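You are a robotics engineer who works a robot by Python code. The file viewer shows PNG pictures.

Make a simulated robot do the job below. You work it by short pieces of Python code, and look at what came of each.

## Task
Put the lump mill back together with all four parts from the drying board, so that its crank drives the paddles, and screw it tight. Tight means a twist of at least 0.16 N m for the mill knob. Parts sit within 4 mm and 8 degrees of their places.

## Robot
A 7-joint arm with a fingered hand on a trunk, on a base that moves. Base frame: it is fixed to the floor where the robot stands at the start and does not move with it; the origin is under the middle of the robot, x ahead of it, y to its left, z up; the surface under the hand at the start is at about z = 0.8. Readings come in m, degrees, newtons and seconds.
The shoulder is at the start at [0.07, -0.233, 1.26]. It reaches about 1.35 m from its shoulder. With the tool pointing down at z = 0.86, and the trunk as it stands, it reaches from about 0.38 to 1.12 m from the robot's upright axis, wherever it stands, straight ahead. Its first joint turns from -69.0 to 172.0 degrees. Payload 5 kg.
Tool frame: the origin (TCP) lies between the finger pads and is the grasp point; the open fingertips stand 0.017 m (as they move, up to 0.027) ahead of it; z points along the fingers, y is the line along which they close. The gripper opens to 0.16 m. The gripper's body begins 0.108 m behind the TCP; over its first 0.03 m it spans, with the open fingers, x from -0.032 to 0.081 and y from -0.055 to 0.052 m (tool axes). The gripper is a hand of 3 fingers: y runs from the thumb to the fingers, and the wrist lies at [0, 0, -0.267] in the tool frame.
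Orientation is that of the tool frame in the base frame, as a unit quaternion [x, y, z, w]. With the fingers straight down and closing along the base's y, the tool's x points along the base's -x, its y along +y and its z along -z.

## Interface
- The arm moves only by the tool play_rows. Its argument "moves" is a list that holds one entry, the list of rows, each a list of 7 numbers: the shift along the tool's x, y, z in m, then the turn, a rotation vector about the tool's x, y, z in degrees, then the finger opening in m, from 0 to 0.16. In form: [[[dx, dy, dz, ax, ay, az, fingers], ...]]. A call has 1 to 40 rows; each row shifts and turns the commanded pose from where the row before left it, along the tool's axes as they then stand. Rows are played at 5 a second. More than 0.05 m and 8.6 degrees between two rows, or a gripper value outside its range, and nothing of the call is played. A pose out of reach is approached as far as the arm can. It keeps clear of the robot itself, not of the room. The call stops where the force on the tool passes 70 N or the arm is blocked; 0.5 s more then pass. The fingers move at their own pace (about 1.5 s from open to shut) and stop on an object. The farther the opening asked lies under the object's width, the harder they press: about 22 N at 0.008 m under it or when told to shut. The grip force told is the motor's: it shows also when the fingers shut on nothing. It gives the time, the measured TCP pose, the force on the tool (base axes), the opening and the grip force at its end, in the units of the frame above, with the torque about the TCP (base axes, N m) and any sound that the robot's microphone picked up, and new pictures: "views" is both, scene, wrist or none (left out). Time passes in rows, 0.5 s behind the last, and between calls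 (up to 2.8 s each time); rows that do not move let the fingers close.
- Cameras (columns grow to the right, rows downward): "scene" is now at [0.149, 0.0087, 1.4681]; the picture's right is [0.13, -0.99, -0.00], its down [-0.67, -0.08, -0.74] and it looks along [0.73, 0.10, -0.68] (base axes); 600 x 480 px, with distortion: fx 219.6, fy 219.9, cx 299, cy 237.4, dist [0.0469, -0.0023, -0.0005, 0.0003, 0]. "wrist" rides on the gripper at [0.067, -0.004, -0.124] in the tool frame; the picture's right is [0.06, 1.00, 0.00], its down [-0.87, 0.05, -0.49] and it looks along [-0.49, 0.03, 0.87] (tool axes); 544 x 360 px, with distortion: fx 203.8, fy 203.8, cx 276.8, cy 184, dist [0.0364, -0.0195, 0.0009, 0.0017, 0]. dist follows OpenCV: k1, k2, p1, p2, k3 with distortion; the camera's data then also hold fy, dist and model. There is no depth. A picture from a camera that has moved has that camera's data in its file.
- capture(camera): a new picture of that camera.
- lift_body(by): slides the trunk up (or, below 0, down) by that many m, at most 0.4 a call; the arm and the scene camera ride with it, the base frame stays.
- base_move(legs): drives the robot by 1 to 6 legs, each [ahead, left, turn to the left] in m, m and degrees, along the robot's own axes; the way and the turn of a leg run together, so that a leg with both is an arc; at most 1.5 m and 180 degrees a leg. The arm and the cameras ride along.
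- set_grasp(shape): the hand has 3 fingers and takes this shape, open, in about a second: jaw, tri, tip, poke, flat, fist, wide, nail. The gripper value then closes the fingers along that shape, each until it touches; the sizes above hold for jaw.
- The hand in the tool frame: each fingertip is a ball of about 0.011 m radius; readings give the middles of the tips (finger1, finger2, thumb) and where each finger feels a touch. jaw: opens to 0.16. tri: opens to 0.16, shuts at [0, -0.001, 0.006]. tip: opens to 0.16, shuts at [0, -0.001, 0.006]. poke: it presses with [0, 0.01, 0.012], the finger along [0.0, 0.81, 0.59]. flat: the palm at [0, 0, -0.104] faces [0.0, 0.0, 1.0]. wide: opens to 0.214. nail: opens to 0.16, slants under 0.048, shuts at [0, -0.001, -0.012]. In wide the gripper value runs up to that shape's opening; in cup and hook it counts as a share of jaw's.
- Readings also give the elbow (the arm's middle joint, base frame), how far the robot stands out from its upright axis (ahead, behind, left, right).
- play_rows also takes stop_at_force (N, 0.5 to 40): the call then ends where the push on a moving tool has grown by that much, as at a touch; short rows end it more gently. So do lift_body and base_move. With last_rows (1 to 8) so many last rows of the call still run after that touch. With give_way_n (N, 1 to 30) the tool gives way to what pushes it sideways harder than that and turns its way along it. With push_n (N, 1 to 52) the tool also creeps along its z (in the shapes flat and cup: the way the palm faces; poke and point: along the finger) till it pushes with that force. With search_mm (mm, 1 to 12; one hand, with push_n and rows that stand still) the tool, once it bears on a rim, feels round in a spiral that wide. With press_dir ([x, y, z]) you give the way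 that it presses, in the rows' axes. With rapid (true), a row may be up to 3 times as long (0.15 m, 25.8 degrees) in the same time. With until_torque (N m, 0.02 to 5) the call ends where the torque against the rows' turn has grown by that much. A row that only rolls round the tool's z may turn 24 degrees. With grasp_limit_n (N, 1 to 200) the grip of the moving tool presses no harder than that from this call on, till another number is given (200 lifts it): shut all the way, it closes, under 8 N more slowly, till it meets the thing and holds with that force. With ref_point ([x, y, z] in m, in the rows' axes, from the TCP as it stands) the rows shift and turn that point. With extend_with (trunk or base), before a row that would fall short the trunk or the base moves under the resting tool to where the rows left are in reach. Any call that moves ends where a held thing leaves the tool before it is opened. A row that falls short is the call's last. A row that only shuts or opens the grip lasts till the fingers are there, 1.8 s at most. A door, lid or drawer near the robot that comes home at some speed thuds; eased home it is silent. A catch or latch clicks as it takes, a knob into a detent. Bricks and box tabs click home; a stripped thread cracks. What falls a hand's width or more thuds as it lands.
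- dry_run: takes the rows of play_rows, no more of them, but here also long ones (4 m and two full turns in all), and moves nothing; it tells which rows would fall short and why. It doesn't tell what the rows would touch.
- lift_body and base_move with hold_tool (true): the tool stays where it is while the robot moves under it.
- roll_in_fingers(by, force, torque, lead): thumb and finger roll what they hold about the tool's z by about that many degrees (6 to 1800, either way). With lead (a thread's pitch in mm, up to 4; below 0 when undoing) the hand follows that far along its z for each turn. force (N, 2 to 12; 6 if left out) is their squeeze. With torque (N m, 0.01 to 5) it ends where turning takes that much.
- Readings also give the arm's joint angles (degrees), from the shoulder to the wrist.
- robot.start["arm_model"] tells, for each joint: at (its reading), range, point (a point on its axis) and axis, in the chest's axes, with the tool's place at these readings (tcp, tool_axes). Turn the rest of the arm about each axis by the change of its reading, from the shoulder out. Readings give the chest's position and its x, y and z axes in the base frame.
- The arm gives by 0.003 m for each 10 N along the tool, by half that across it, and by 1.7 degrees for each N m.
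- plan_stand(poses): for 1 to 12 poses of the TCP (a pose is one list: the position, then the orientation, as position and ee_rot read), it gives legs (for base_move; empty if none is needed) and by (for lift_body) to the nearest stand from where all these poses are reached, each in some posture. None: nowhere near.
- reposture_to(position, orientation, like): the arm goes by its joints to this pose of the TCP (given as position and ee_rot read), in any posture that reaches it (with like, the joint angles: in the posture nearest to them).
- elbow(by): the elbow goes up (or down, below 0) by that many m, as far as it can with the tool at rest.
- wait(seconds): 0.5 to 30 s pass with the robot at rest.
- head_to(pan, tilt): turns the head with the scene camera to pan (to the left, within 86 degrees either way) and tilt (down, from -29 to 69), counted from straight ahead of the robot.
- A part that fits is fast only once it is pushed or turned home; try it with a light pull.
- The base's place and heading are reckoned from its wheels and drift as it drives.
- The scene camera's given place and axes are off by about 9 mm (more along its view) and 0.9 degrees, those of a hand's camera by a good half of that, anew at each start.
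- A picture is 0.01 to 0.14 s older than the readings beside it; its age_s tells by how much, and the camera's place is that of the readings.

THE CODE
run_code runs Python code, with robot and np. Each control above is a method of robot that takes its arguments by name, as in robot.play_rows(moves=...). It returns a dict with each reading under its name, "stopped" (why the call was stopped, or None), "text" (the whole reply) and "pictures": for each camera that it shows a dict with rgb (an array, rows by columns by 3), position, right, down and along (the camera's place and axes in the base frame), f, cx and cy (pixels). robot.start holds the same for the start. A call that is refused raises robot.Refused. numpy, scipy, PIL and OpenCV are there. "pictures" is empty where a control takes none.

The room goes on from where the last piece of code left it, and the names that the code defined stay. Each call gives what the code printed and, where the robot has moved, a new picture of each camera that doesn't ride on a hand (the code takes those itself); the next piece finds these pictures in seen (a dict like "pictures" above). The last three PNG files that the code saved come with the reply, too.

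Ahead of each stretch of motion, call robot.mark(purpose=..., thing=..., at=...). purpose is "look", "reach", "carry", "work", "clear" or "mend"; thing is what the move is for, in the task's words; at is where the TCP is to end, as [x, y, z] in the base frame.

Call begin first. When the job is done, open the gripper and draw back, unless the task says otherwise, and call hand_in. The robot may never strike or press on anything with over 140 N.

Request:
begin()

```text
The code runs in /workdir/runs/start0.
clock: 0.0
position: [0.7443, 0.0408, 1.1982]
ee_rot: [0.001, 1.0, 0.0, -0.002]
force: [0.3, -0.2, 0.6]
wrist_torque: [-0.01, 0.0, 0.01]
grip_width: 0.1599
grip_force: 0.1
shape: jaw
fingertips: [[0.015, 0.0904, 0.0068], [-0.0145, 0.0898, 0.0058], [0.0002, -0.0913, 0.0056]]
joint angles: [124.7, 14.6, -104.3, 93.0, -83.7, 32.9, 76.0]
elbow: [0.5293, -0.3402, 1.5679]
trunk travel left (down, up): [-0.65, 0.29]
robot x, y, heading: [-0.0015, -0.0034, 0.0]
stands out: [0.804, 0.28, 0.28, 0.426]
chest position: [0.0056, -0.0019, 1.2591]
chest axes: [[1.0, 0.0, -0.0047], [0.0, 1.0, 0.0021], [0.0047, -0.0021, 1.0]]
head pan, tilt: [7.3, 42.3]
at 0 s; pictures: scene
```

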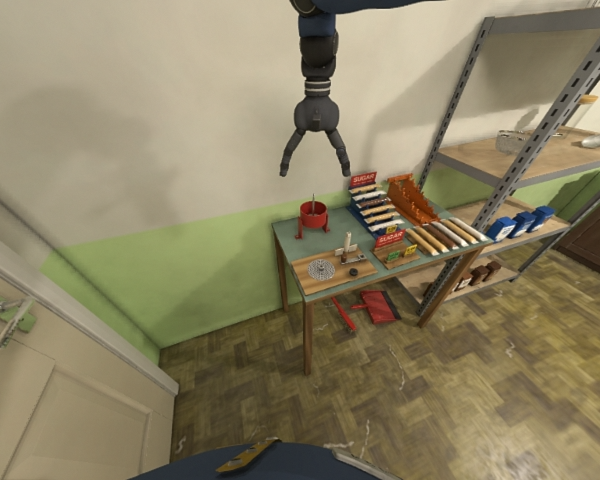

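```python
import cv2, json
from PIL import Image
print({k:(v if k not in('pictures',) else None) for k,v in robot.start.items()})
s=robot.capture(camera='scene'); w=robot.capture(camera='wrist')
print(s['text']); print(w['text'])
ps=s['pictures']['scene']; pw=w['pictures']['wrist']
print({k:v for k,v in ps.items() if k!='rgb'}); print({k:v for k,v in pw.items() if k!='rgb'})
def crop(p,x0,y0,x1,y1,sc,name):
    im=Image.fromarray(p['rgb']).crop((x0,y0,x1,y1)); im=im.resize((int((x1-x0)*sc),int((y1-y0)*sc)),Image.BICUBIC); im.save(name)
crop(ps,260,170,420,320,7,'s.png'); crop(pw,0,0,544,360,2,'w.png')
```

```text
{'stopped': None, 'text': 'clock: 0.0\nposition: [0.7443, 0.0408, 1.1982]\nee_rot: [0.001, 1.0, 0.0, -0.002]\nforce: [0.3, -0.2, 0.6]\nwrist_torque: [-0.01, 0.0, 0.01]\ngrip_width: 0.1599\ngrip_force: 0.1\nshape: jaw\nfingertips: [[0.015, 0.0904, 0.0068], [-0.0145, 0.0898, 0.0058], [0.0002, -0.0913, 0.0056]]\njoint angles: [124.7, 14.6, -104.3, 93.0, -83.7, 32.9, 76.0]\nelbow: [0.5293, -0.3402, 1.5679]\ntrunk travel left (down, up): [-0.65, 0.29]\nrobot x, y, heading: [-0.0015, -0.0034, 0.0]\nstands out: [0.804, 0.28, 0.28, 0.426]\nchest position: [0.0056, -0.0019, 1.2591]\nchest axes: [[1.0, 0.0, -0.0047], [0.0, 1.0, 0.0021], [0.0047, -0.0021, 1.0]]\nhead pan, tilt: [7.3, 42.3]', 'clock': 0.0, 'position': [0.7443, 0.0408, 1.1982], 'ee_rot': [0.001, 1.0, 0.0, -0.002], 'force': [0.3, -0.2, 0.6], 'wrist_torque': [-0.01, 0.0, 0.01], 'grip_width': 0.1599, 'grip_force': 0.1, 'shape': 'jaw', 'fingertips': [[0.015, 0.0904, 0.0068], [-0.0145, 0.0898, 0.0058], [0.0002, -0.0913, 0.0056]], 'joint angles': [124.7, 14.6, -104.3, 93.0, -83.7, 32.9, 76.0], 'elbow': [0.5293, -0.3402, 1.5679], 'trunk travel left (down, up)': [-0.65, 0.29], 'robot x, y, heading': [-0.0015, -0.0034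, 0.0], 'stands out': [0.804, 0.28, 0.28, 0.426], 'chest position': [0.0056, -0.0019, 1.2591], 'chest axes': [[1.0, 0.0, -0.0047], [0.0, 1.0, 0.0021], [0.0047, -0.0021, 1.0]], 'head pan, tilt': [7.3, 42.3], 'pictures': None, 'arm_model': {'at': [124.66, 14.59, -104.25, 92.96, -83.71, 32.89, 75.96], 'range': [[-66.0, 170.0], [-23.0, 147.0], [-147.0, 147.0], [2.0, 144.0], [-84.0, 84.0], [-115.0, 115.0], [-172.0, 172.0]], 'point': [[0.064, -0.1426, 0.0012], [0.064, -0.2305, 0.0013], [0.1977, -0.2728, 0.0948], [0.5225, -0.336, 0.3104], [0.6801, 0.0591, 0.2919], [0.7305, 0.0465, 0.2133], [0.7309, 0.0463, 0.1583]], 'axis': [[0.0, -1.0, 0.0021], [0.5726, -0.0017, -0.8198], [0.7934, -0.2507, 0.5547], [-0.5041, 0.24, 0.8296], [0.8099, -0.202, 0.5506], [0.2427, 0.9701, -0.0011], [0.0086, -0.0032, -1.0]], 'slides': [False, False, False, False, False, False, False], 'tcp': [0.7327, 0.0456, -0.0534], 'tool_axes': [[-1.0, 0.0002, -0.0086], [0.0002, 1.0, -0.0032], [0.0086, -0.0032, -1.0]]}}
taken
taken
{'position': array([0.149 , 0.0087, 1.4681]), 'right': array([ 0.1279, -0.9918, -0.0027]), 'down': array([-0.6714, -0.0846, -0.7363]), 'along': array([ 0.73  ,  0.096 , -0.6767]), 'f': 219.6, 'cx': 299.0, 'cy': 237.4, 'fy': 219.9, 'dist': array([ 0.0469, -0.0023, -0.0005,  0.0003,  0.    ]), 'model': 'radial', 'age_s': 0.037}
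{'position': array([0.6771, 0.0349, 1.3244]), 'right': array([-0.0621,  0.9981,  0.0015]), 'down': array([0.869 , 0.0533, 0.4919]), 'along': array([ 0.4909,  0.0318, -0.8706]), 'f': 203.8, 'cx': 276.8, 'cy': 184.0, 'fy': 203.8, 'dist': array([ 0.0364, -0.0195,  0.0009,  0.0017,  0.    ]), 'model': 'radial', 'age_s': 0.039}
at 0 s; pictures: s.png, w.png
```

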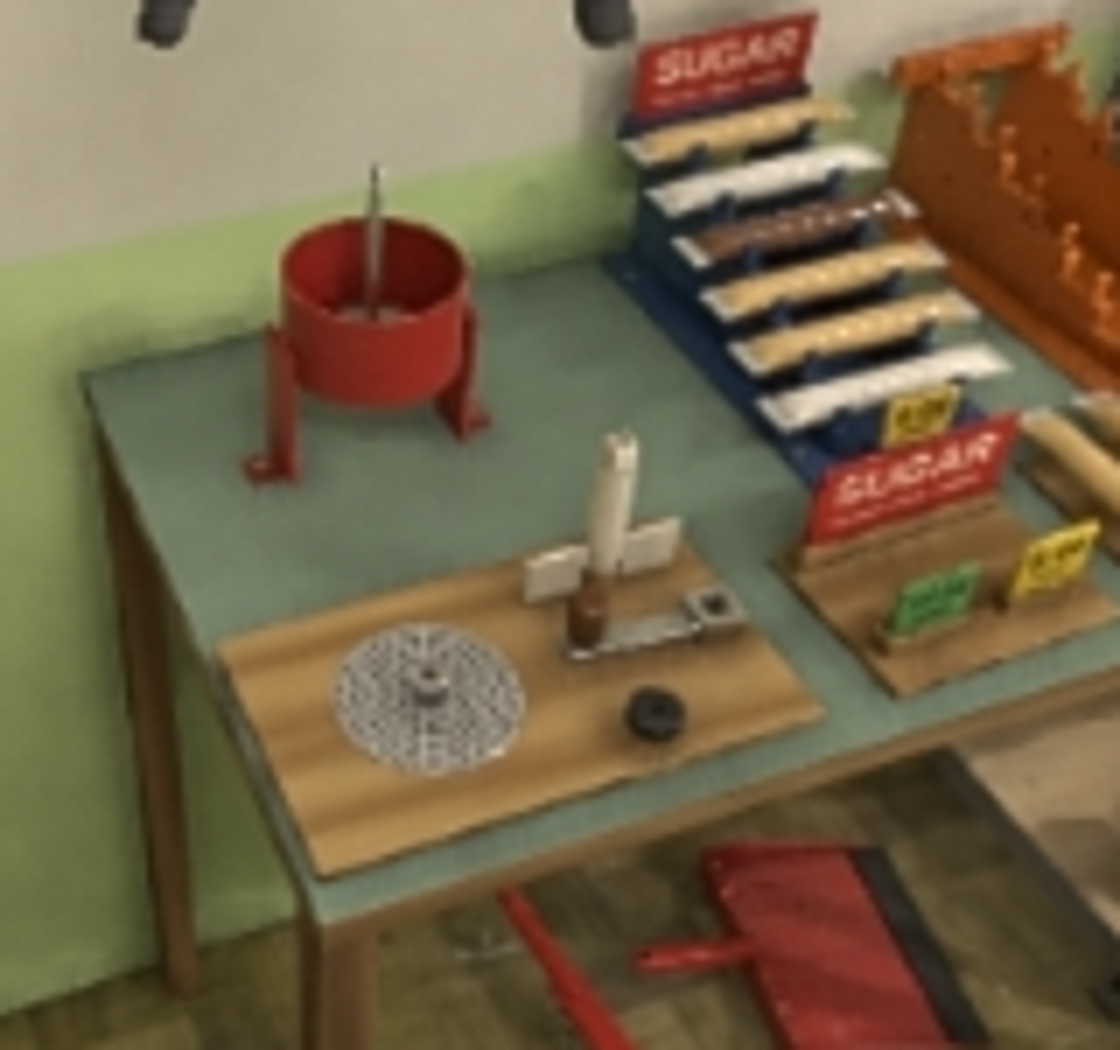

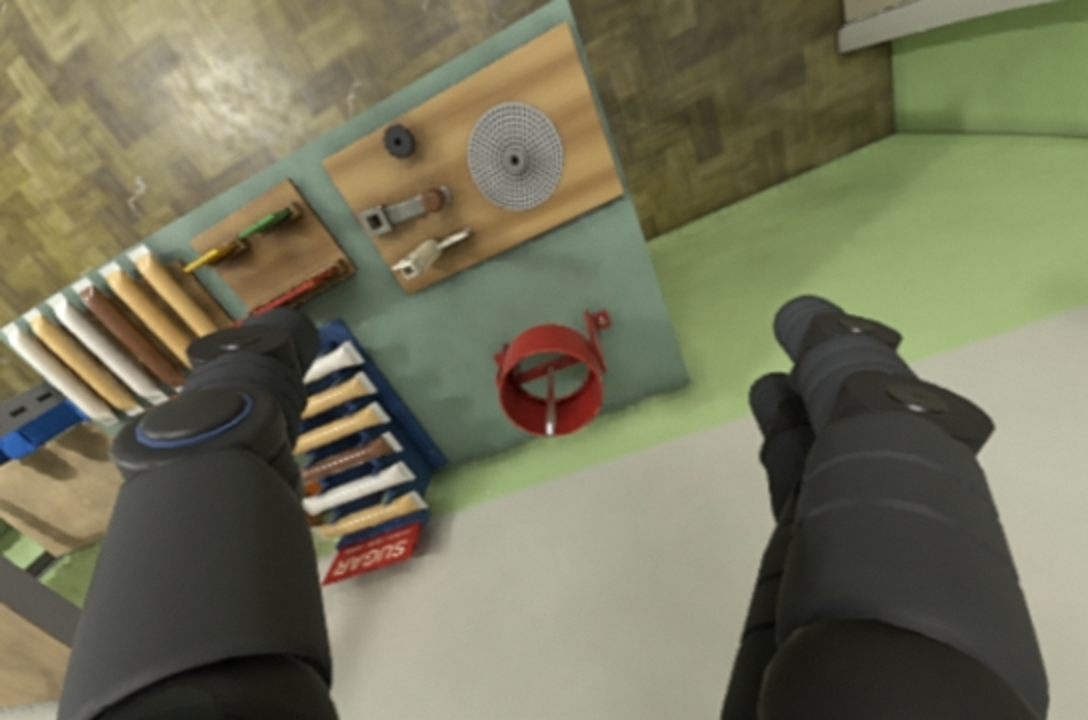

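```python
from scipy.spatial.transform import Rotation as Rot
def ray(p,u,v):
    K=np.array([[p['f'],0,p['cx']],[0,p.get('fy',p['f']),p['cy']],[0,0,1]])
    n=cv2.undistortPoints(np.array([[[u,v]]],float),K,np.array(p['dist'],float))[0,0]
    d=n[0]*np.array(p['right'])+n[1]*np.array(p['down'])+np.array(p['along'])
    return np.array(p['position'],float),d/np.linalg.norm(d)
def onz(p,u,v,z):
    o,d=ray(p,u,v); return o+d*(z-o[2])/d[2]
def proj(p,X):
    X=np.atleast_2d(X)-np.array(p['position'])
    c=np.stack([X@np.array(p['right']),X@np.array(p['down']),X@np.array(p['along'])],1)
    K=np.array([[p['f'],0,p['cx']],[0,p.get('fy',p['f']),p['cy']],[0,0,1]])
    return cv2.projectPoints(c,np.zeros(3),np.zeros(3),K,np.array(p['dist'],float))[0][:,0]
def tri(obs):
    A=np.zeros((3,3));b=np.zeros(3);R=[]
    for p,u,v in obs:
        o,d=ray(p,u,v);M=np.eye(3)-np.outer(d,d);A+=M;b+=M@o;R.append((o,d))
    X=np.linalg.solve(A,b)
    return X.round(4),[round(float(np.linalg.norm(np.cross(X-o,d))),4) for o,d in R]
def crop(p,x0,y0,x1,y1,sc,name,pts=None,grid=10):
    im=p['rgb'][y0:y1,x0:x1]
    im=cv2.resize(im,None,fx=sc,fy=sc,interpolation=cv2.INTER_CUBIC).copy()
    if grid:
        for x in range((x0//grid+1)*grid,x1,grid):
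            X=int((x-x0+0.5)*sc); cv2.line(im,(X,0),(X,8),(255,255,0),1); 
            if (x//grid)%(1 if sc*grid>=45 else 2)==0: cv2.putText(im,str(x),(X-12,20),0,0.4,(255,255,0),1)
        for y in range((y0//grid+1)*grid,y1,grid):
            Y=int((y-y0+0.5)*sc); cv2.line(im,(0,Y),(8,Y),(255,255,0),1); cv2.putText(im,str(y),(10,Y+4),0,0.4,(255,255,0),1)
    if pts is not None:
        for u,v in pts: cv2.circle(im,(int((u-x0+0.5)*sc),int((v-y0+0.5)*sc)),2,(0,255,255),-1)
    Image.fromarray(im).save(name)
def avg(cam,n=6):
    L=[robot.capture(camera=cam)['pictures'][cam] for i in range(n)]
    p=dict(L[-1]); p['rgb']=np.mean([l['rgb'].astype(float) for l in L],0).round().astype(np.uint8); return p
ps=avg('scene');pw=avg('wrist')
S0,W0=ps,pw
crop(pw,160,30,320,150,8,'w1.png');crop(pw,230,140,330,230,10,'w2.png');crop(ps,290,220,390,300,12,'s1.png')
```

```text
at 0 s; pictures: w1.png, w2.png, s1.png
```

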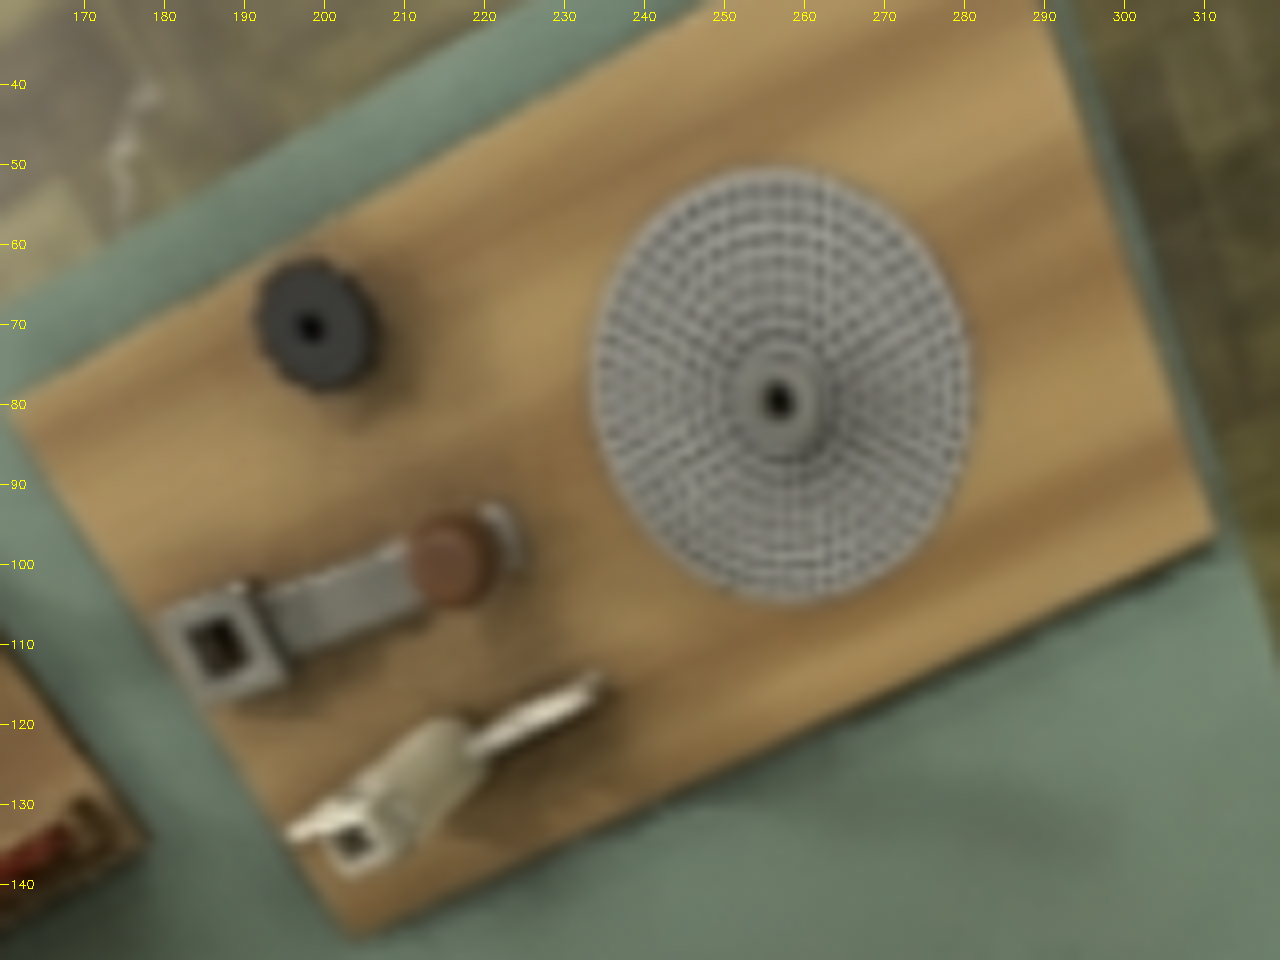

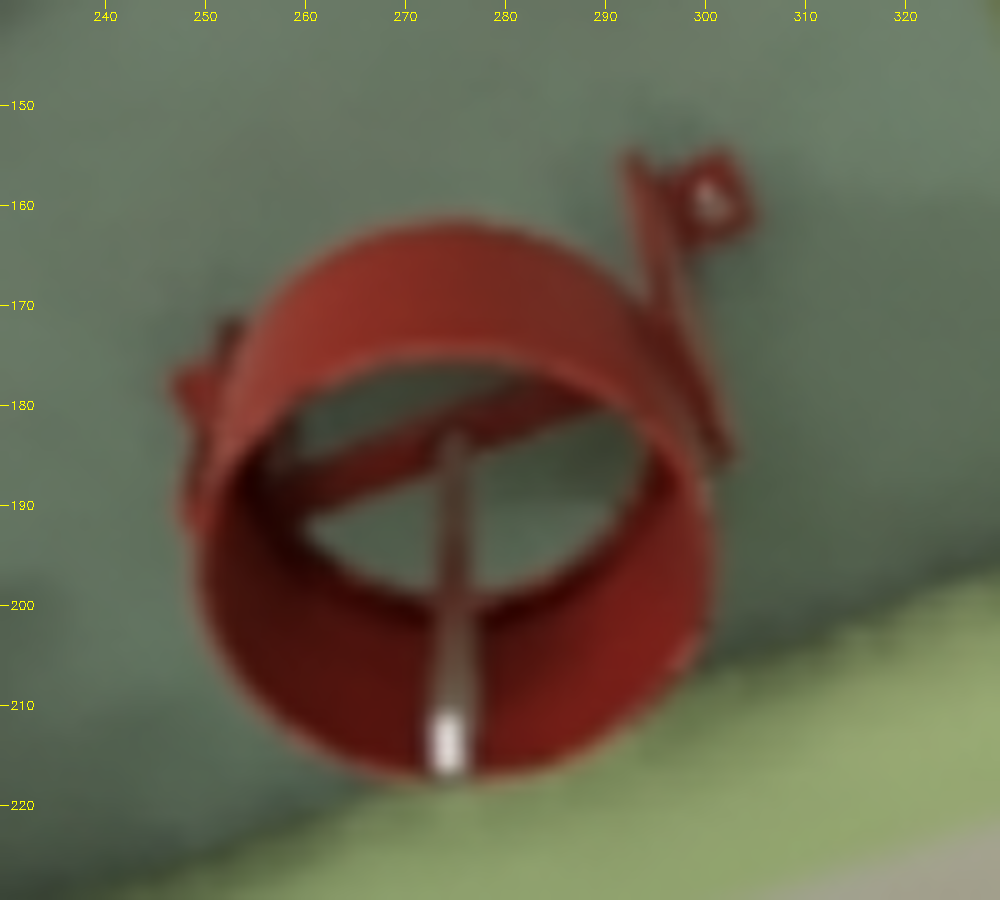

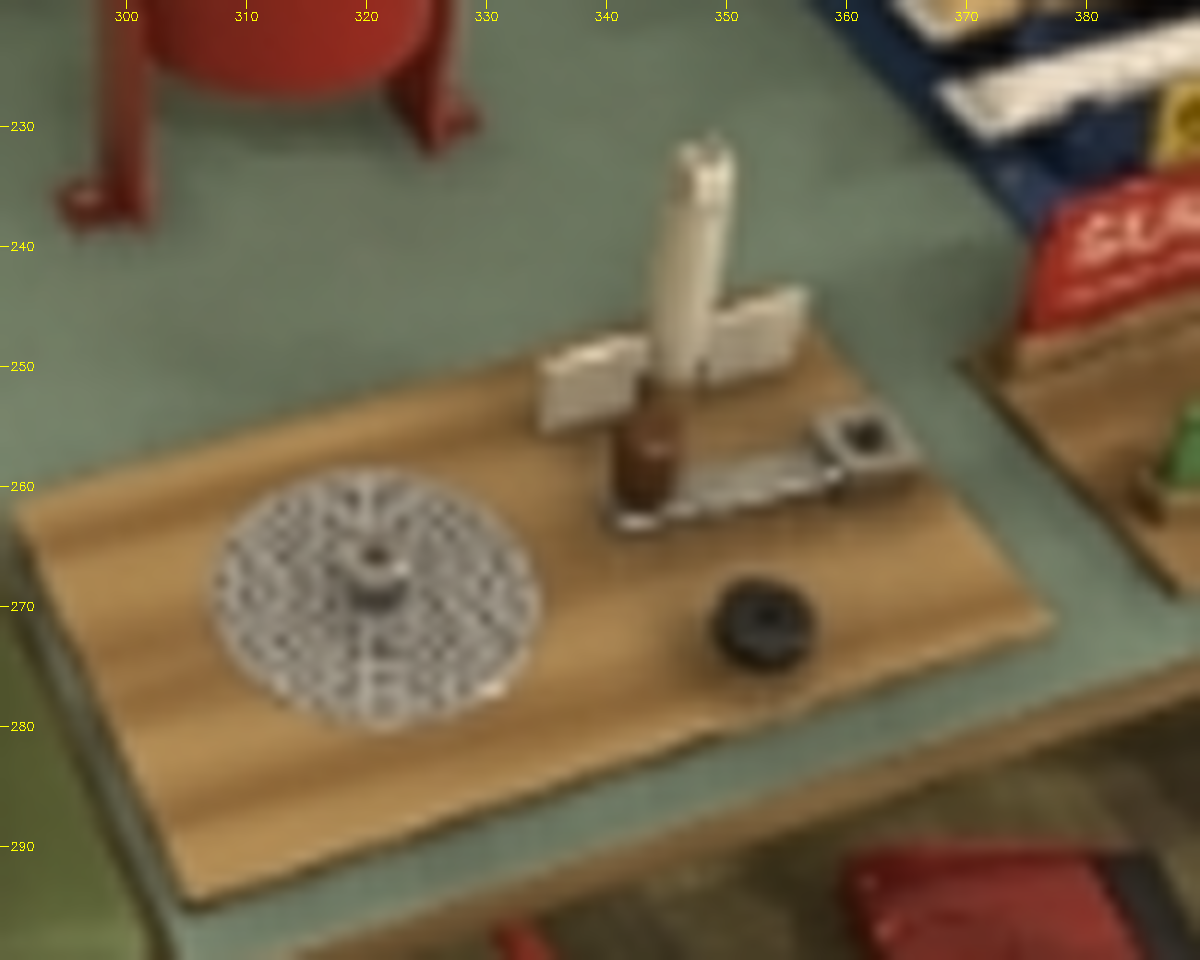

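```python
def cs(x,y,x0=290,y0=220,sc=12): return (x0+x/sc-0.5,y0+y/sc-0.5)
def c1(x,y): return cs(x,y,160,30,8)
def c2(x,y): return cs(x,y,230,140,10)
F={'sievehole':(cs(376,556),c1(779,400)),'knobhole':(cs(769,615),c1(311,328)),'crankhole':(cs(867,436),c1(219,648)),'handle top':(cs(655,425),c1(448,562)),
'rotor top':(cs(706,155),c1(351,840)),'board c1':(cs(1055,620),c1(5,400)),'board c2':(cs(808,325),c1(355,938)),'board c3':(cs(14,514),c1(1216,530)),
'bolt':(cs(84,197),c2(708,197)),'paddle top L':(cs(540,368),c1(600,680)),'paddle top R':(cs(808,291),c1(288,835))}
for k,(a,b) in F.items(): print(k,tri([(S0,*a),(W0,*b)]))
crop(S0,285,185,345,245,16,'s2.png')
```

```text
sievehole (array([ 0.7014, -0.0048,  0.8183]), [0.0022, 0.0022])
knobhole (array([ 0.692 , -0.1281,  0.8212]), [0.0036, 0.0036])
crankhole (array([ 0.7759, -0.1656,  0.8185]), [0.0044, 0.0044])
handle top (array([ 0.7445, -0.0907,  0.846 ]), [0.0031, 0.0031])
rotor top (array([ 0.8014, -0.1006,  0.9137]), [0.0051, 0.0051])
board c1 (array([ 0.7157, -0.2206,  0.8054]), [0.0039, 0.0039])
board c2 (array([ 0.8851, -0.1602,  0.7601]), [0.0011, 0.0011])
board c3 (array([0.7298, 0.1212, 0.7882]), [0.0015, 0.0015])
bolt (array([0.8976, 0.1178, 0.782 ]), [0.0011, 0.0011])
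paddle top L (array([ 0.7749, -0.0539,  0.8356]), [0.002, 0.002])
paddle top R (array([ 0.825 , -0.1465,  0.836 ]), [0.0044, 0.0044])
at 0 s; pictures: s2.png
```

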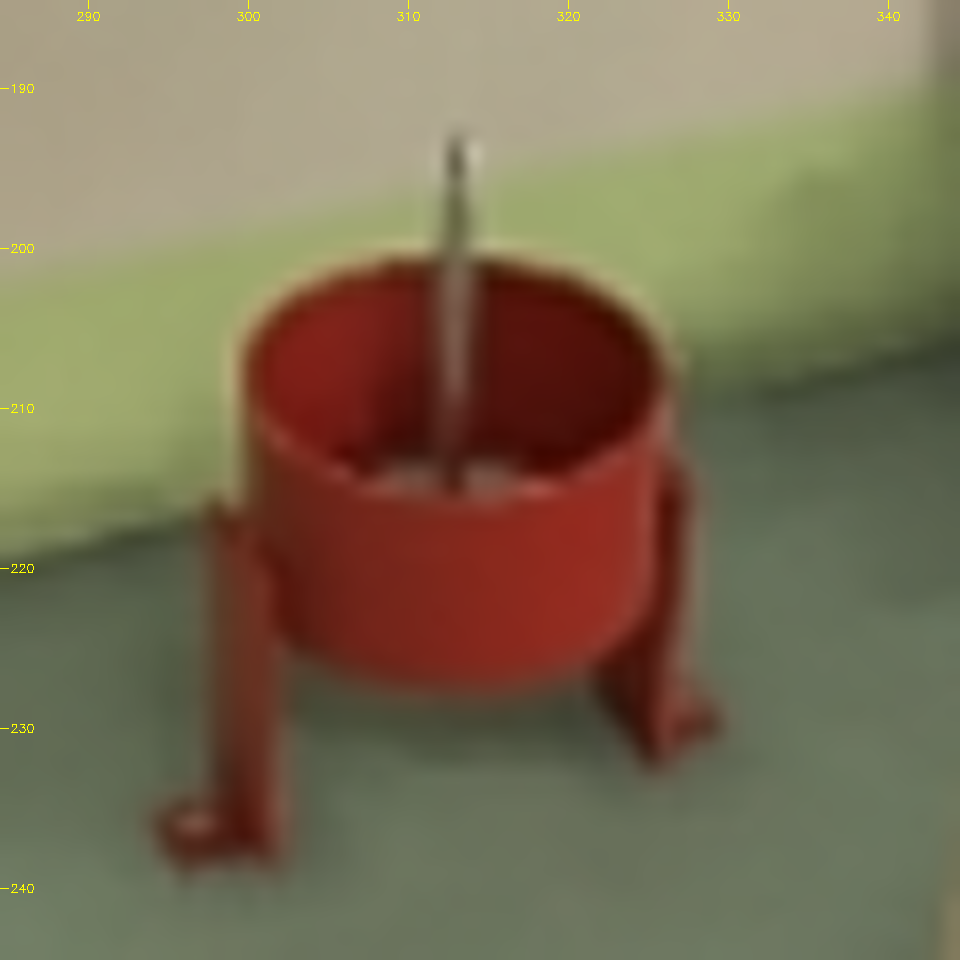

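```python
def c3(x,y): return cs(x,y,285,185,16)
print('tip',tri([(S0,*c3(457,135)),(W0,*c2(447,765))]))
print('rim ctr',tri([(S0,*c3(455,375)),(W0,*c2(456,565))]))
print('rim L',tri([(S0,*c3(243,375)),(W0,*c2(715,565))]))
print('rim R',tri([(S0,*c3(668,375)),(W0,*c2(196,565))]))
for z in (0.82,0.84,0.86): print('spindle foot',z,onz(W0,*c2(455,438),z))
for z in (0.79,0.80,0.81):
    print(z,'sieve',[onz(W0,*c1(*q),z).round(4) for q in [(588,380),(972,390),(775,165),(790,604)]])
for nm,z,Q in [('hub',0.82,[(735,400),(825,400),(765,400),(793,400)]),('knob',0.82,[(255,320),(372,335),(311,260),(320,392)]),('crankhub',0.815,[(160,615),(250,585),(290,680),(205,705)]),('handle',0.85,[(408,562),(488,562)])]:
    print(nm,[onz(W0,*c1(*q),z).round(4) for q in Q])
```

```text
tip (array([0.9429, 0.0502, 0.9882]), [0.0037, 0.0037])
rim ctr (array([0.9409, 0.0495, 0.915 ]), [0.0017, 0.0017])
rim L (array([0.9398, 0.1097, 0.9108]), [0.0005, 0.0005])
rim R (array([ 0.9395, -0.0096,  0.9218]), [0.0037, 0.0037])
spindle foot 0.82 [0.95954892 0.04808448 0.82      ]
spindle foot 0.84 [0.94834952 0.0475617  0.84      ]
spindle foot 0.86 [0.93715012 0.04703892 0.86      ]
0.79 sieve [array([ 0.7014, -0.0643,  0.79  ]), array([0.697 , 0.0465, 0.79  ]), array([ 0.6465, -0.0111,  0.79  ]), array([ 0.7582, -0.0052,  0.79  ])]
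0.8 sieve [array([ 0.7009, -0.0625,  0.8   ]), array([0.6966, 0.0462, 0.8   ]), array([ 0.6471, -0.0103,  0.8   ]), array([ 0.7567, -0.0044,  0.8   ])]
0.81 sieve [array([ 0.7005, -0.0606,  0.81  ]), array([0.6963, 0.046 , 0.81  ]), array([ 0.6477, -0.0094,  0.81  ]), array([ 0.7552, -0.0037,  0.81  ])]
hub [array([ 0.7023, -0.0188,  0.82  ]), array([0.7007, 0.0058, 0.82  ]), array([ 0.7018, -0.0106,  0.82  ]), array([ 0.7013, -0.003 ,  0.82  ])]
knob [array([ 0.6917, -0.1469,  0.82  ]), array([ 0.6932, -0.1161,  0.82  ]), array([ 0.6769, -0.1302,  0.82  ]), array([ 0.7078, -0.1318,  0.82  ])]
crankhub [array([ 0.7695, -0.1875,  0.815 ]), array([ 0.7595, -0.16  ,  0.815 ]), array([ 0.7855, -0.1521,  0.815 ]), array([ 0.7945, -0.1785,  0.815 ])]
handle [array([ 0.7451, -0.1035,  0.85  ]), array([ 0.7437, -0.0821,  0.85  ])]
at 0 s; pictures: none, as the robot has not moved
```

```python
crop(S0,265,60,370,190,8,'s2.png',pts=proj(S0,np.array([0.7443,0.0408,1.1982])+np.array([[-x,y,-z] for x,y,z in [[0.015, 0.0904, 0.0068], [-0.0145, 0.0898, 0.0058], [0.0002, -0.0913, 0.0056],[0,0,-0.104],[0,0,0],[0,0,-0.167],[0,0,-0.267]]])))
crop(W0,0,0,544,360,2,'w.png',pts=proj(W0,np.array([0.7443,0.0408,1.1982])+np.array([[-x,y,-z] for x,y,z in [[0.015, 0.0904, 0.0068], [-0.0145, 0.0898, 0.0058], [0.0002, -0.0913, 0.0056],[0,0,0]]])),grid=20)
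for q in [(345,191),(284,0),(222,234)]: print(onz(W0,*q,0.79))
for q in [(445,67),(325,120),(543,68)]: print(onz(W0,*q,0.0))
print(robot.dry_run.__doc__, [m for m in dir(robot) if not m.startswith('_')])
```

```text
[0.99012646 0.26395837 0.79      ]
[0.56082535 0.04215707 0.79      ]
[ 1.18939514 -0.12361491  0.79      ]
[0.6196097  0.96869663 0.        ]
[0.94191644 0.35784636 0.        ]
[0.57562431 1.53819624 0.        ]
None ['Refused', 'start']
at 0 s; pictures: s2.png, w.png
```

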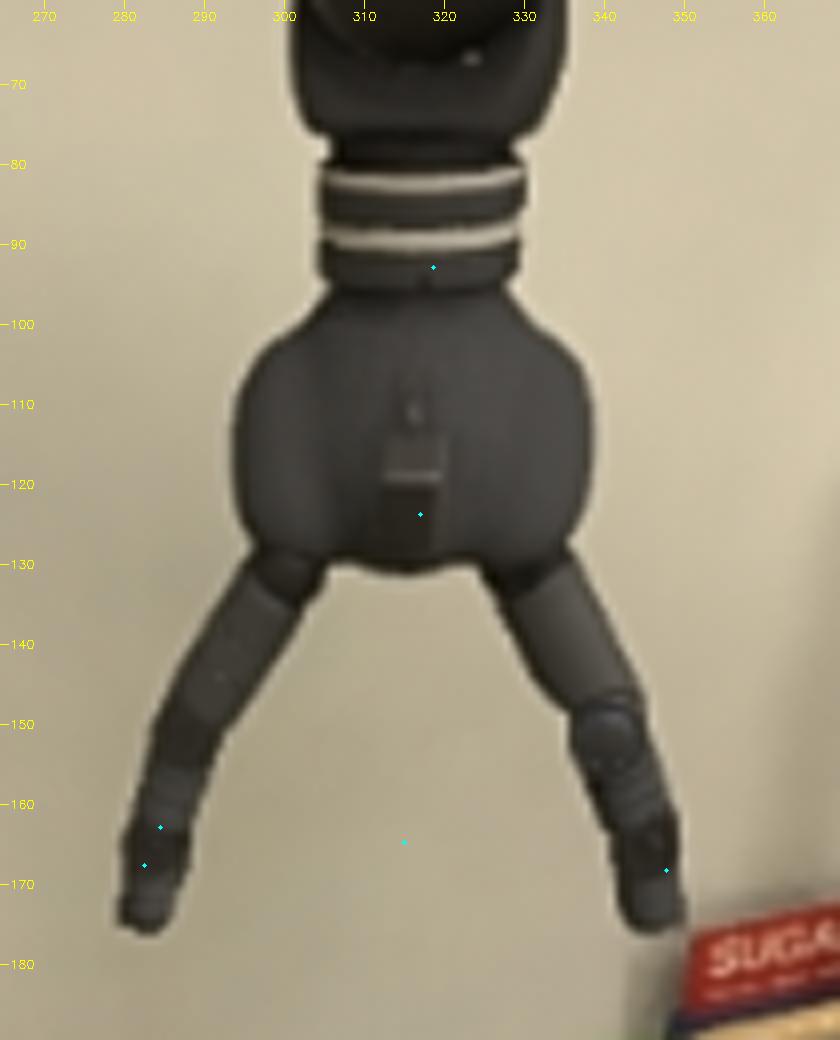

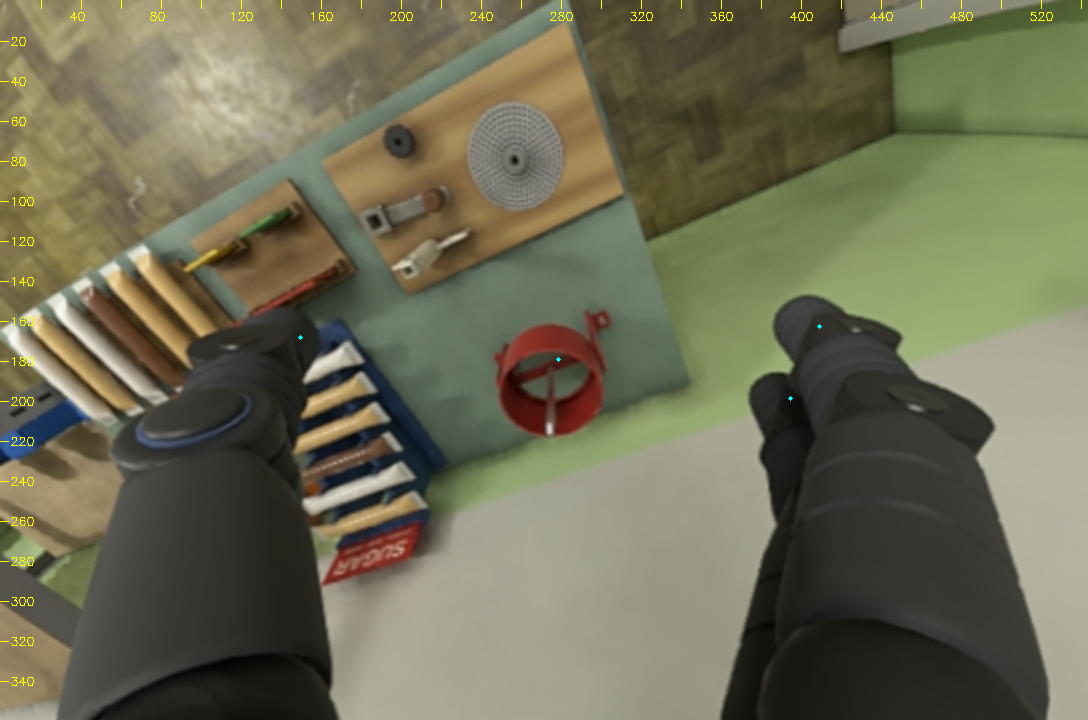

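```python
LOG=[]; last=robot.start
def Ryaw(yaw): return Rot.from_euler('z',yaw,degrees=True)*Rot.from_quat([0,1,0,0])
def yaw_of(r): 
    y=Rot.from_quat(r['ee_rot']).as_matrix()[:,1]; return np.degrees(np.arctan2(-y[0],y[1]))
GRIP=0.16
def rows_from(poses,p0=None,R0=None):
    p=np.array(last['position'] if p0 is None else p0,float); R=Rot.from_quat(last['ee_rot']) if R0 is None else R0
    rows=[]
    for q,Q,g in poses:
        d=R.inv().apply(np.array(q)-p); a=(R.inv()*Q).as_rotvec(degrees=True)
        rows.append([*map(float,d),*map(float,a),float(g)]); p=np.array(q);R=Q
    return rows
def path(way,R1,g1=None,step=0.035,astep=6.5,nmin=2,gwin=(0,1),rwin=(0,1)):
    from scipy.interpolate import PchipInterpolator
    p0=np.array(last['position'],float);R0=Rot.from_quat(last['ee_rot'])
    g0=GRIP; g1=g0 if g1 is None else g1
    P=np.array([p0]+[np.array(w,float) for w in way])
    if len(P)>2:   # round the corners
        for _ in range(3):
            Q=[P[0]]
            for i in range(len(P)-1):
                if i>0: Q.append(0.75*P[i]+0.25*P[i+1])
                if i<len(P)-2: Q.append(0.25*P[i]+0.75*P[i+1])
            Q.append(P[-1]);P=np.array(Q)
    s=np.r_[0,np.cumsum(np.linalg.norm(np.diff(P,axis=0),axis=1)+1e-9)]
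    rv=(R0.inv()*R1).as_rotvec(); ang=np.degrees(np.linalg.norm(rv))
    n=max(nmin,int(np.ceil(1.3*s[-1]/step)),int(np.ceil(1.3*ang/astep/(rwin[1]-rwin[0]))))
    out=[]
    for i in range(1,n+1):
        t=i/n; e=0.4*t+0.6*(3*t*t-2*t**3)
        q=np.array([np.interp(e*s[-1],s,P[:,k]) for k in range(3)])
        w=lambda win:np.clip((e-win[0])/(win[1]-win[0]),0,1)
        out.append((q,R0*Rot.from_rotvec(rv*w(rwin)),g0+(g1-g0)*w(gwin)))
    return out
def show(r):
    print('pos',r['position'],'yaw %.2f'%yaw_of(r),'tilt',(Rot.from_quat(r['ee_rot']).as_matrix()[:2,2]*57.3).round(2),'F',r['force'],'T',r['wrist_torque'],'w',r['grip_width'],'gf',r['grip_force'],'stopped',r['stopped'])
    for l in r['text'].split('\n'):
        if l.split(':')[0] not in ('clock','position','ee_rot','force','wrist_torque','grip_width','grip_force','shape','elbow','trunk travel left (down, up)','robot x, y, heading','stands out','chest position','chest axes','head pan, tilt'): print('  ',l)
def play(rows,**kw):
    global last,GRIP
    r=robot.play_rows(moves=[rows],**kw); last=r; GRIP=rows[-1][6]; show(r); return r
def go(way,R1,g1=None,kw={},**k): return play(rows_from(path(way,R1,g1,**k)),**kw)
V={}
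def snap(name,scene=False):
    p=avg('wrist',8); p['tcp']=np.array(last['position']); p['rot']=Rot.from_quat(last['ee_rot']); p['tips']=last['fingertips']; V[name]=p
    if scene: V[name+'_s']=avg('scene',8)
    return p
W0['tcp']=np.array(robot.start['position']);W0['rot']=Rot.from_quat(robot.start['ee_rot']);W0['tips']=robot.start['fingertips'];V['w0']=W0
robot.mark(purpose='reach',thing='sieve disc',at=[0.701,-0.006,0.815])
go([[0.72,0.014,1.02]],Ryaw(14),0.11)
p=snap('w1',True); crop(p,0,0,544,360,2.4,'w.png',grid=20)
```

```text
pos [0.7209, 0.0143, 1.0222] yaw 13.89 tilt [ 0.13 -0.1 ] F [-0.2, 0.2, 0.2] T [-0.01, -0.01, -0.04] w 0.1078 gf 0.0 stopped None
   fingertips: [[0.0146, 0.0646, 0.006], [-0.0148, 0.0651, 0.0063], [0.0001, -0.0667, 0.005]]
   joint angles: [122.6, 15.6, -119.7, 105.5, -62.6, 24.6, 73.8]
   joints allow a turn about the tool's z of: [100.0, -250.0]
at 3 s; pictures: scene, w.png
```

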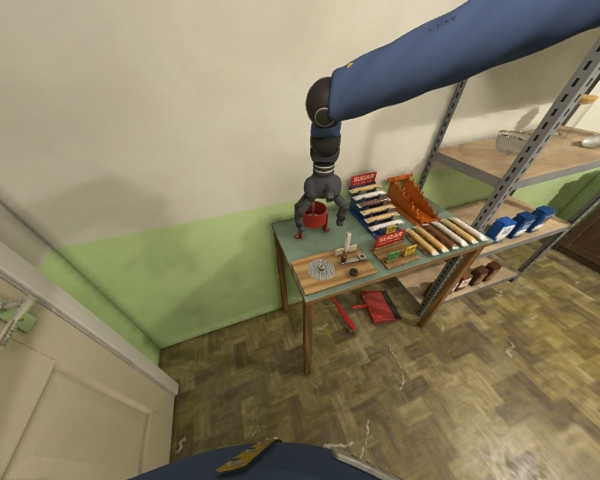

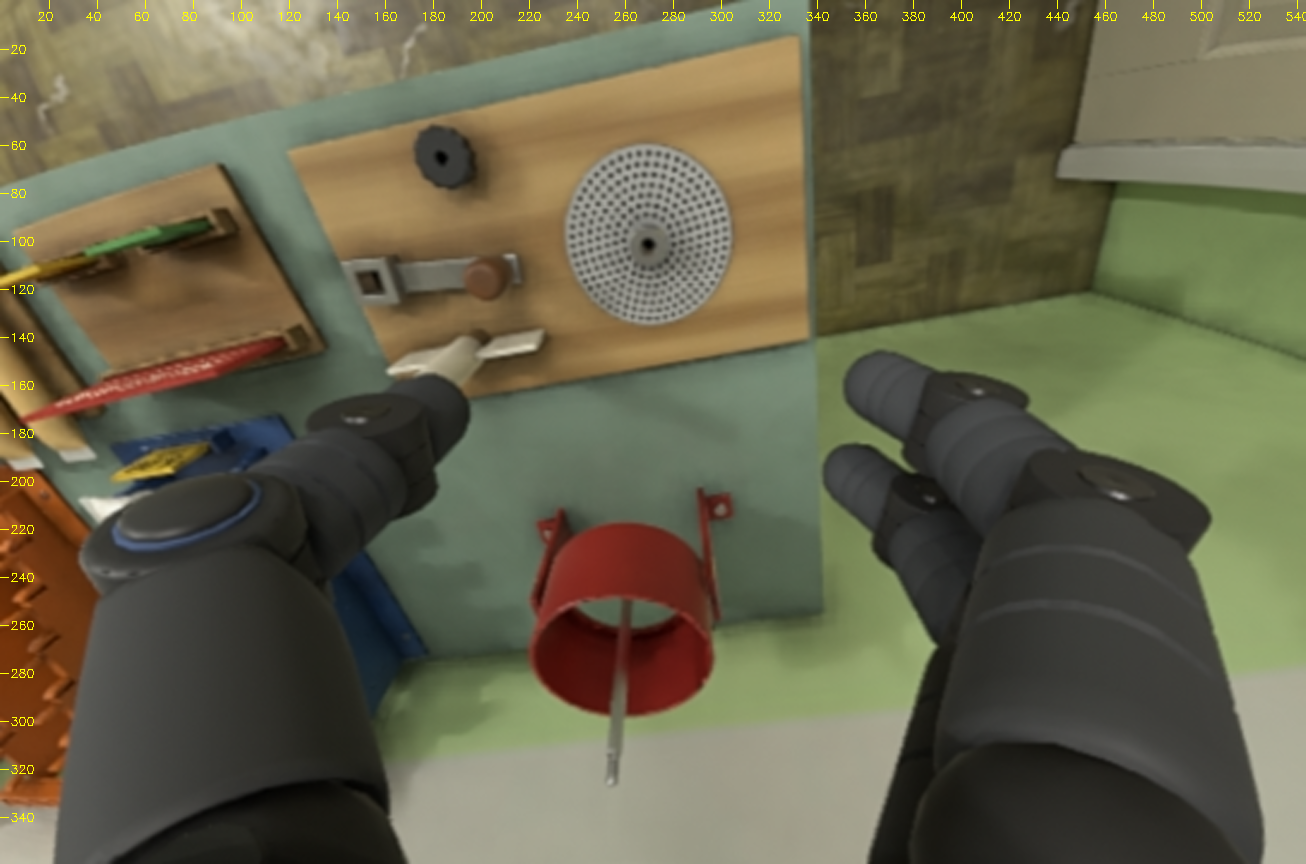

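```python
go([[0.703,-0.002,0.885]],Ryaw(25),0.06)
p=snap('w2',True); crop(p,0,0,544,360,2.4,'w.png',grid=20)
crop(V['w1'],210,195,320,335,8,'w1.png'); crop(V['w1'],130,40,320,170,7,'w2.png')
```

```text
pos [0.6997, -0.0015, 0.8837] yaw 25.07 tilt [0.34 0.07] F [0.5, 1.0, 0.2] T [0.02, 0.01, -0.03] w 0.0561 gf 0.1 stopped None
   fingertips: [[0.0152, 0.0381, 0.006], [-0.0152, 0.0382, 0.0059], [-0.0006, -0.0391, 0.004]]
   joint angles: [114.4, 15.2, -125.3, 108.8, -56.2, 13.1, 65.2]
   joints allow a turn about the tool's z of: [110.0, -240.0]
at 4 s; pictures: scene, w.png, w1.png, w2.png
```

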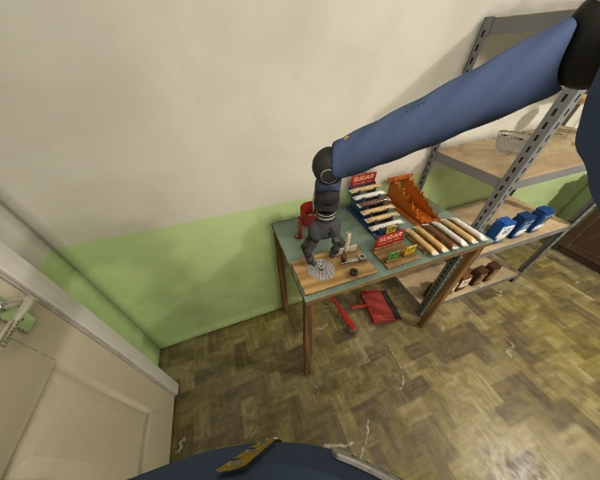

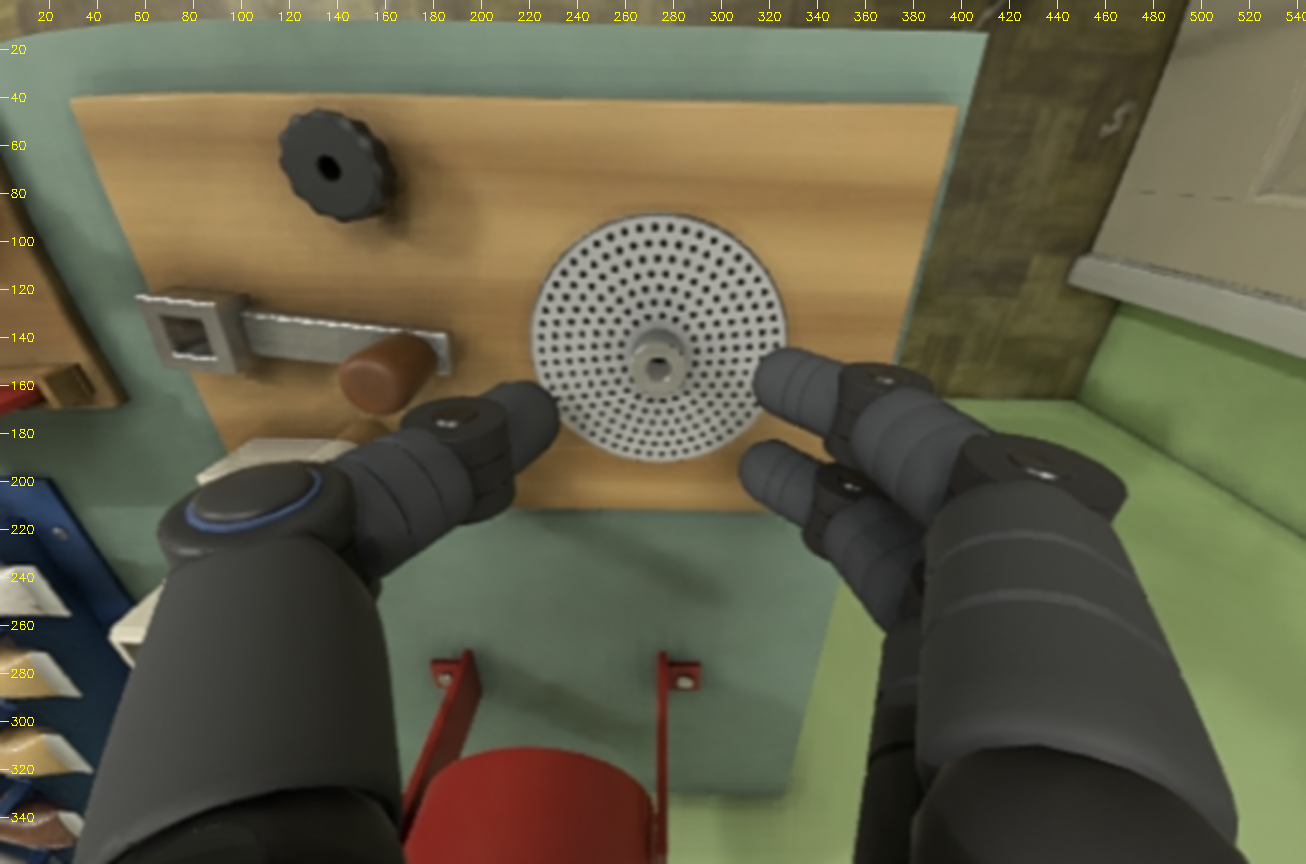

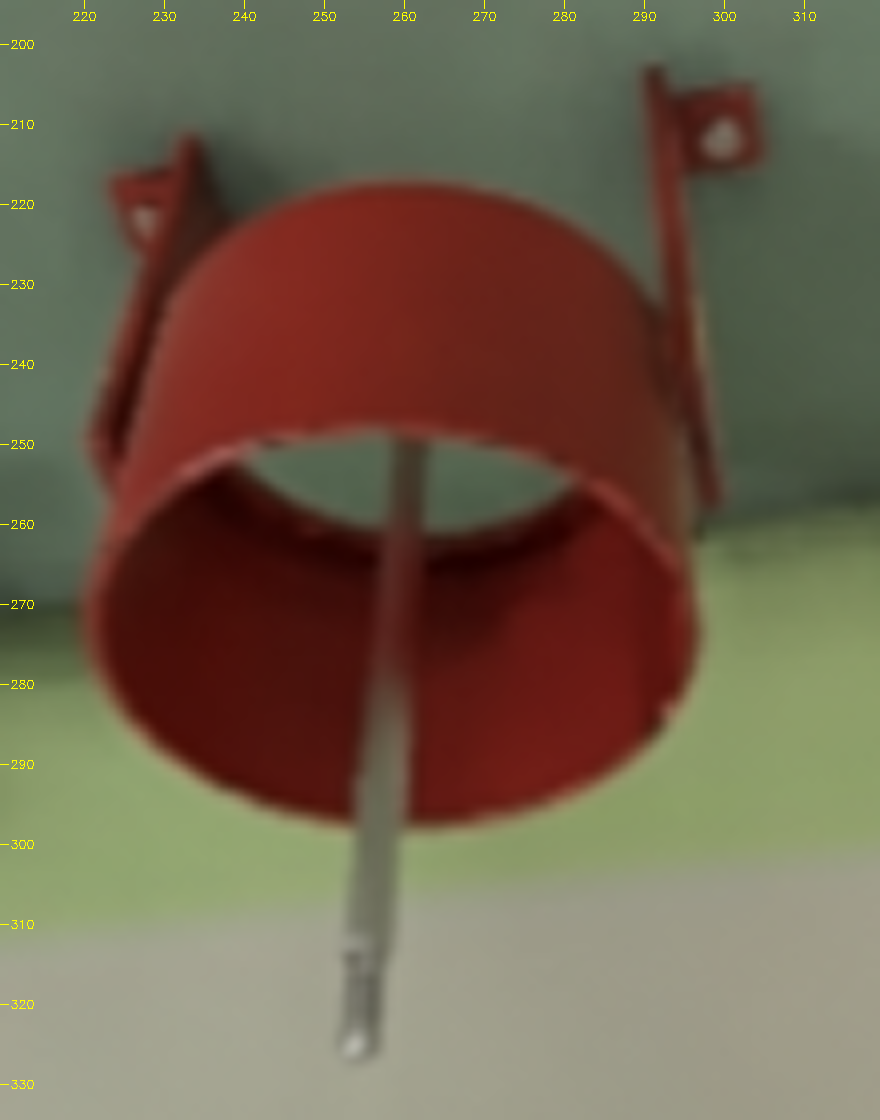

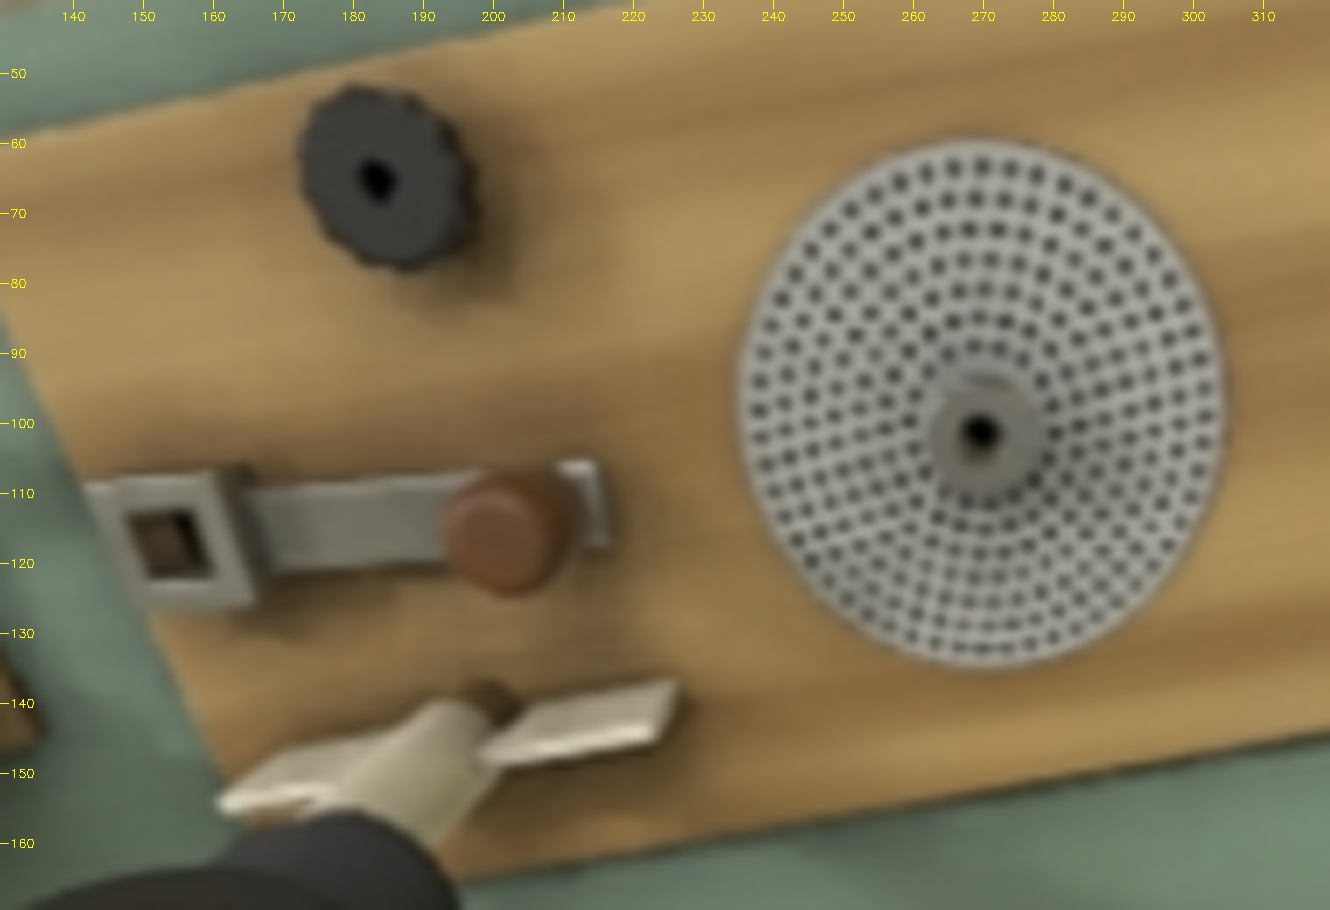

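```python
print(last['text'])
def camR(p):
    M=np.array([p['right'],p['down'],p['along']]).T; return Rot.from_matrix(M)
for k in ('w0','w1','w2'):
    p=V[k]; print(k,p['rot'].inv().apply(p['position']-p['tcp']).round(4),(p['rot'].inv()*camR(p)).as_rotvec(degrees=True).round(2))
print(robot.capture(camera='wrist').keys())
p=V['w2']
crop(p,205,75,345,215,8,'a.png'); crop(p,20,25,200,185,7,'b.png'); crop(p,165,255,345,345,7,'c.png')
```

```text
clock: 4.3
position: [0.6997, -0.0015, 0.8837]
ee_rot: [-0.217, 0.976, 0.0, 0.003]
force: [0.5, 1.0, 0.2]
wrist_torque: [0.02, 0.01, -0.03]
grip_width: 0.0561
grip_force: 0.1
shape: jaw
fingertips: [[0.0152, 0.0381, 0.006], [-0.0152, 0.0382, 0.0059], [-0.0006, -0.0391, 0.004]]
joint angles: [114.4, 15.2, -125.3, 108.8, -56.2, 13.1, 65.2]
elbow: [0.5784, -0.3519, 1.4681]
joints allow a turn about the tool's z of: [110.0, -240.0]
trunk travel left (down, up): [-0.65, 0.29]
robot x, y, heading: [-0.0015, -0.0034, 0.0]
stands out: [0.749, 0.28, 0.28, 0.442]
chest position: [0.006, -0.0027, 1.2595]
chest axes: [[1.0, 0.0, -0.0048], [0.0, 1.0, 0.0023], [0.0048, -0.0023, 1.0]]
head pan, tilt: [7.3, 42.3]
w0 [ 0.0677 -0.006  -0.1259] [-23.86 -22.28  84.25]
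w1 [ 0.0664 -0.0055 -0.1244] [-23.68 -22.13  84.44]
w2 [ 0.0677 -0.0058 -0.125 ] [-23.53 -22.04  84.28]
dict_keys(['stopped', 'text', 'taken', 'pictures'])
at 4 s; pictures: a.png, b.png, c.png
```

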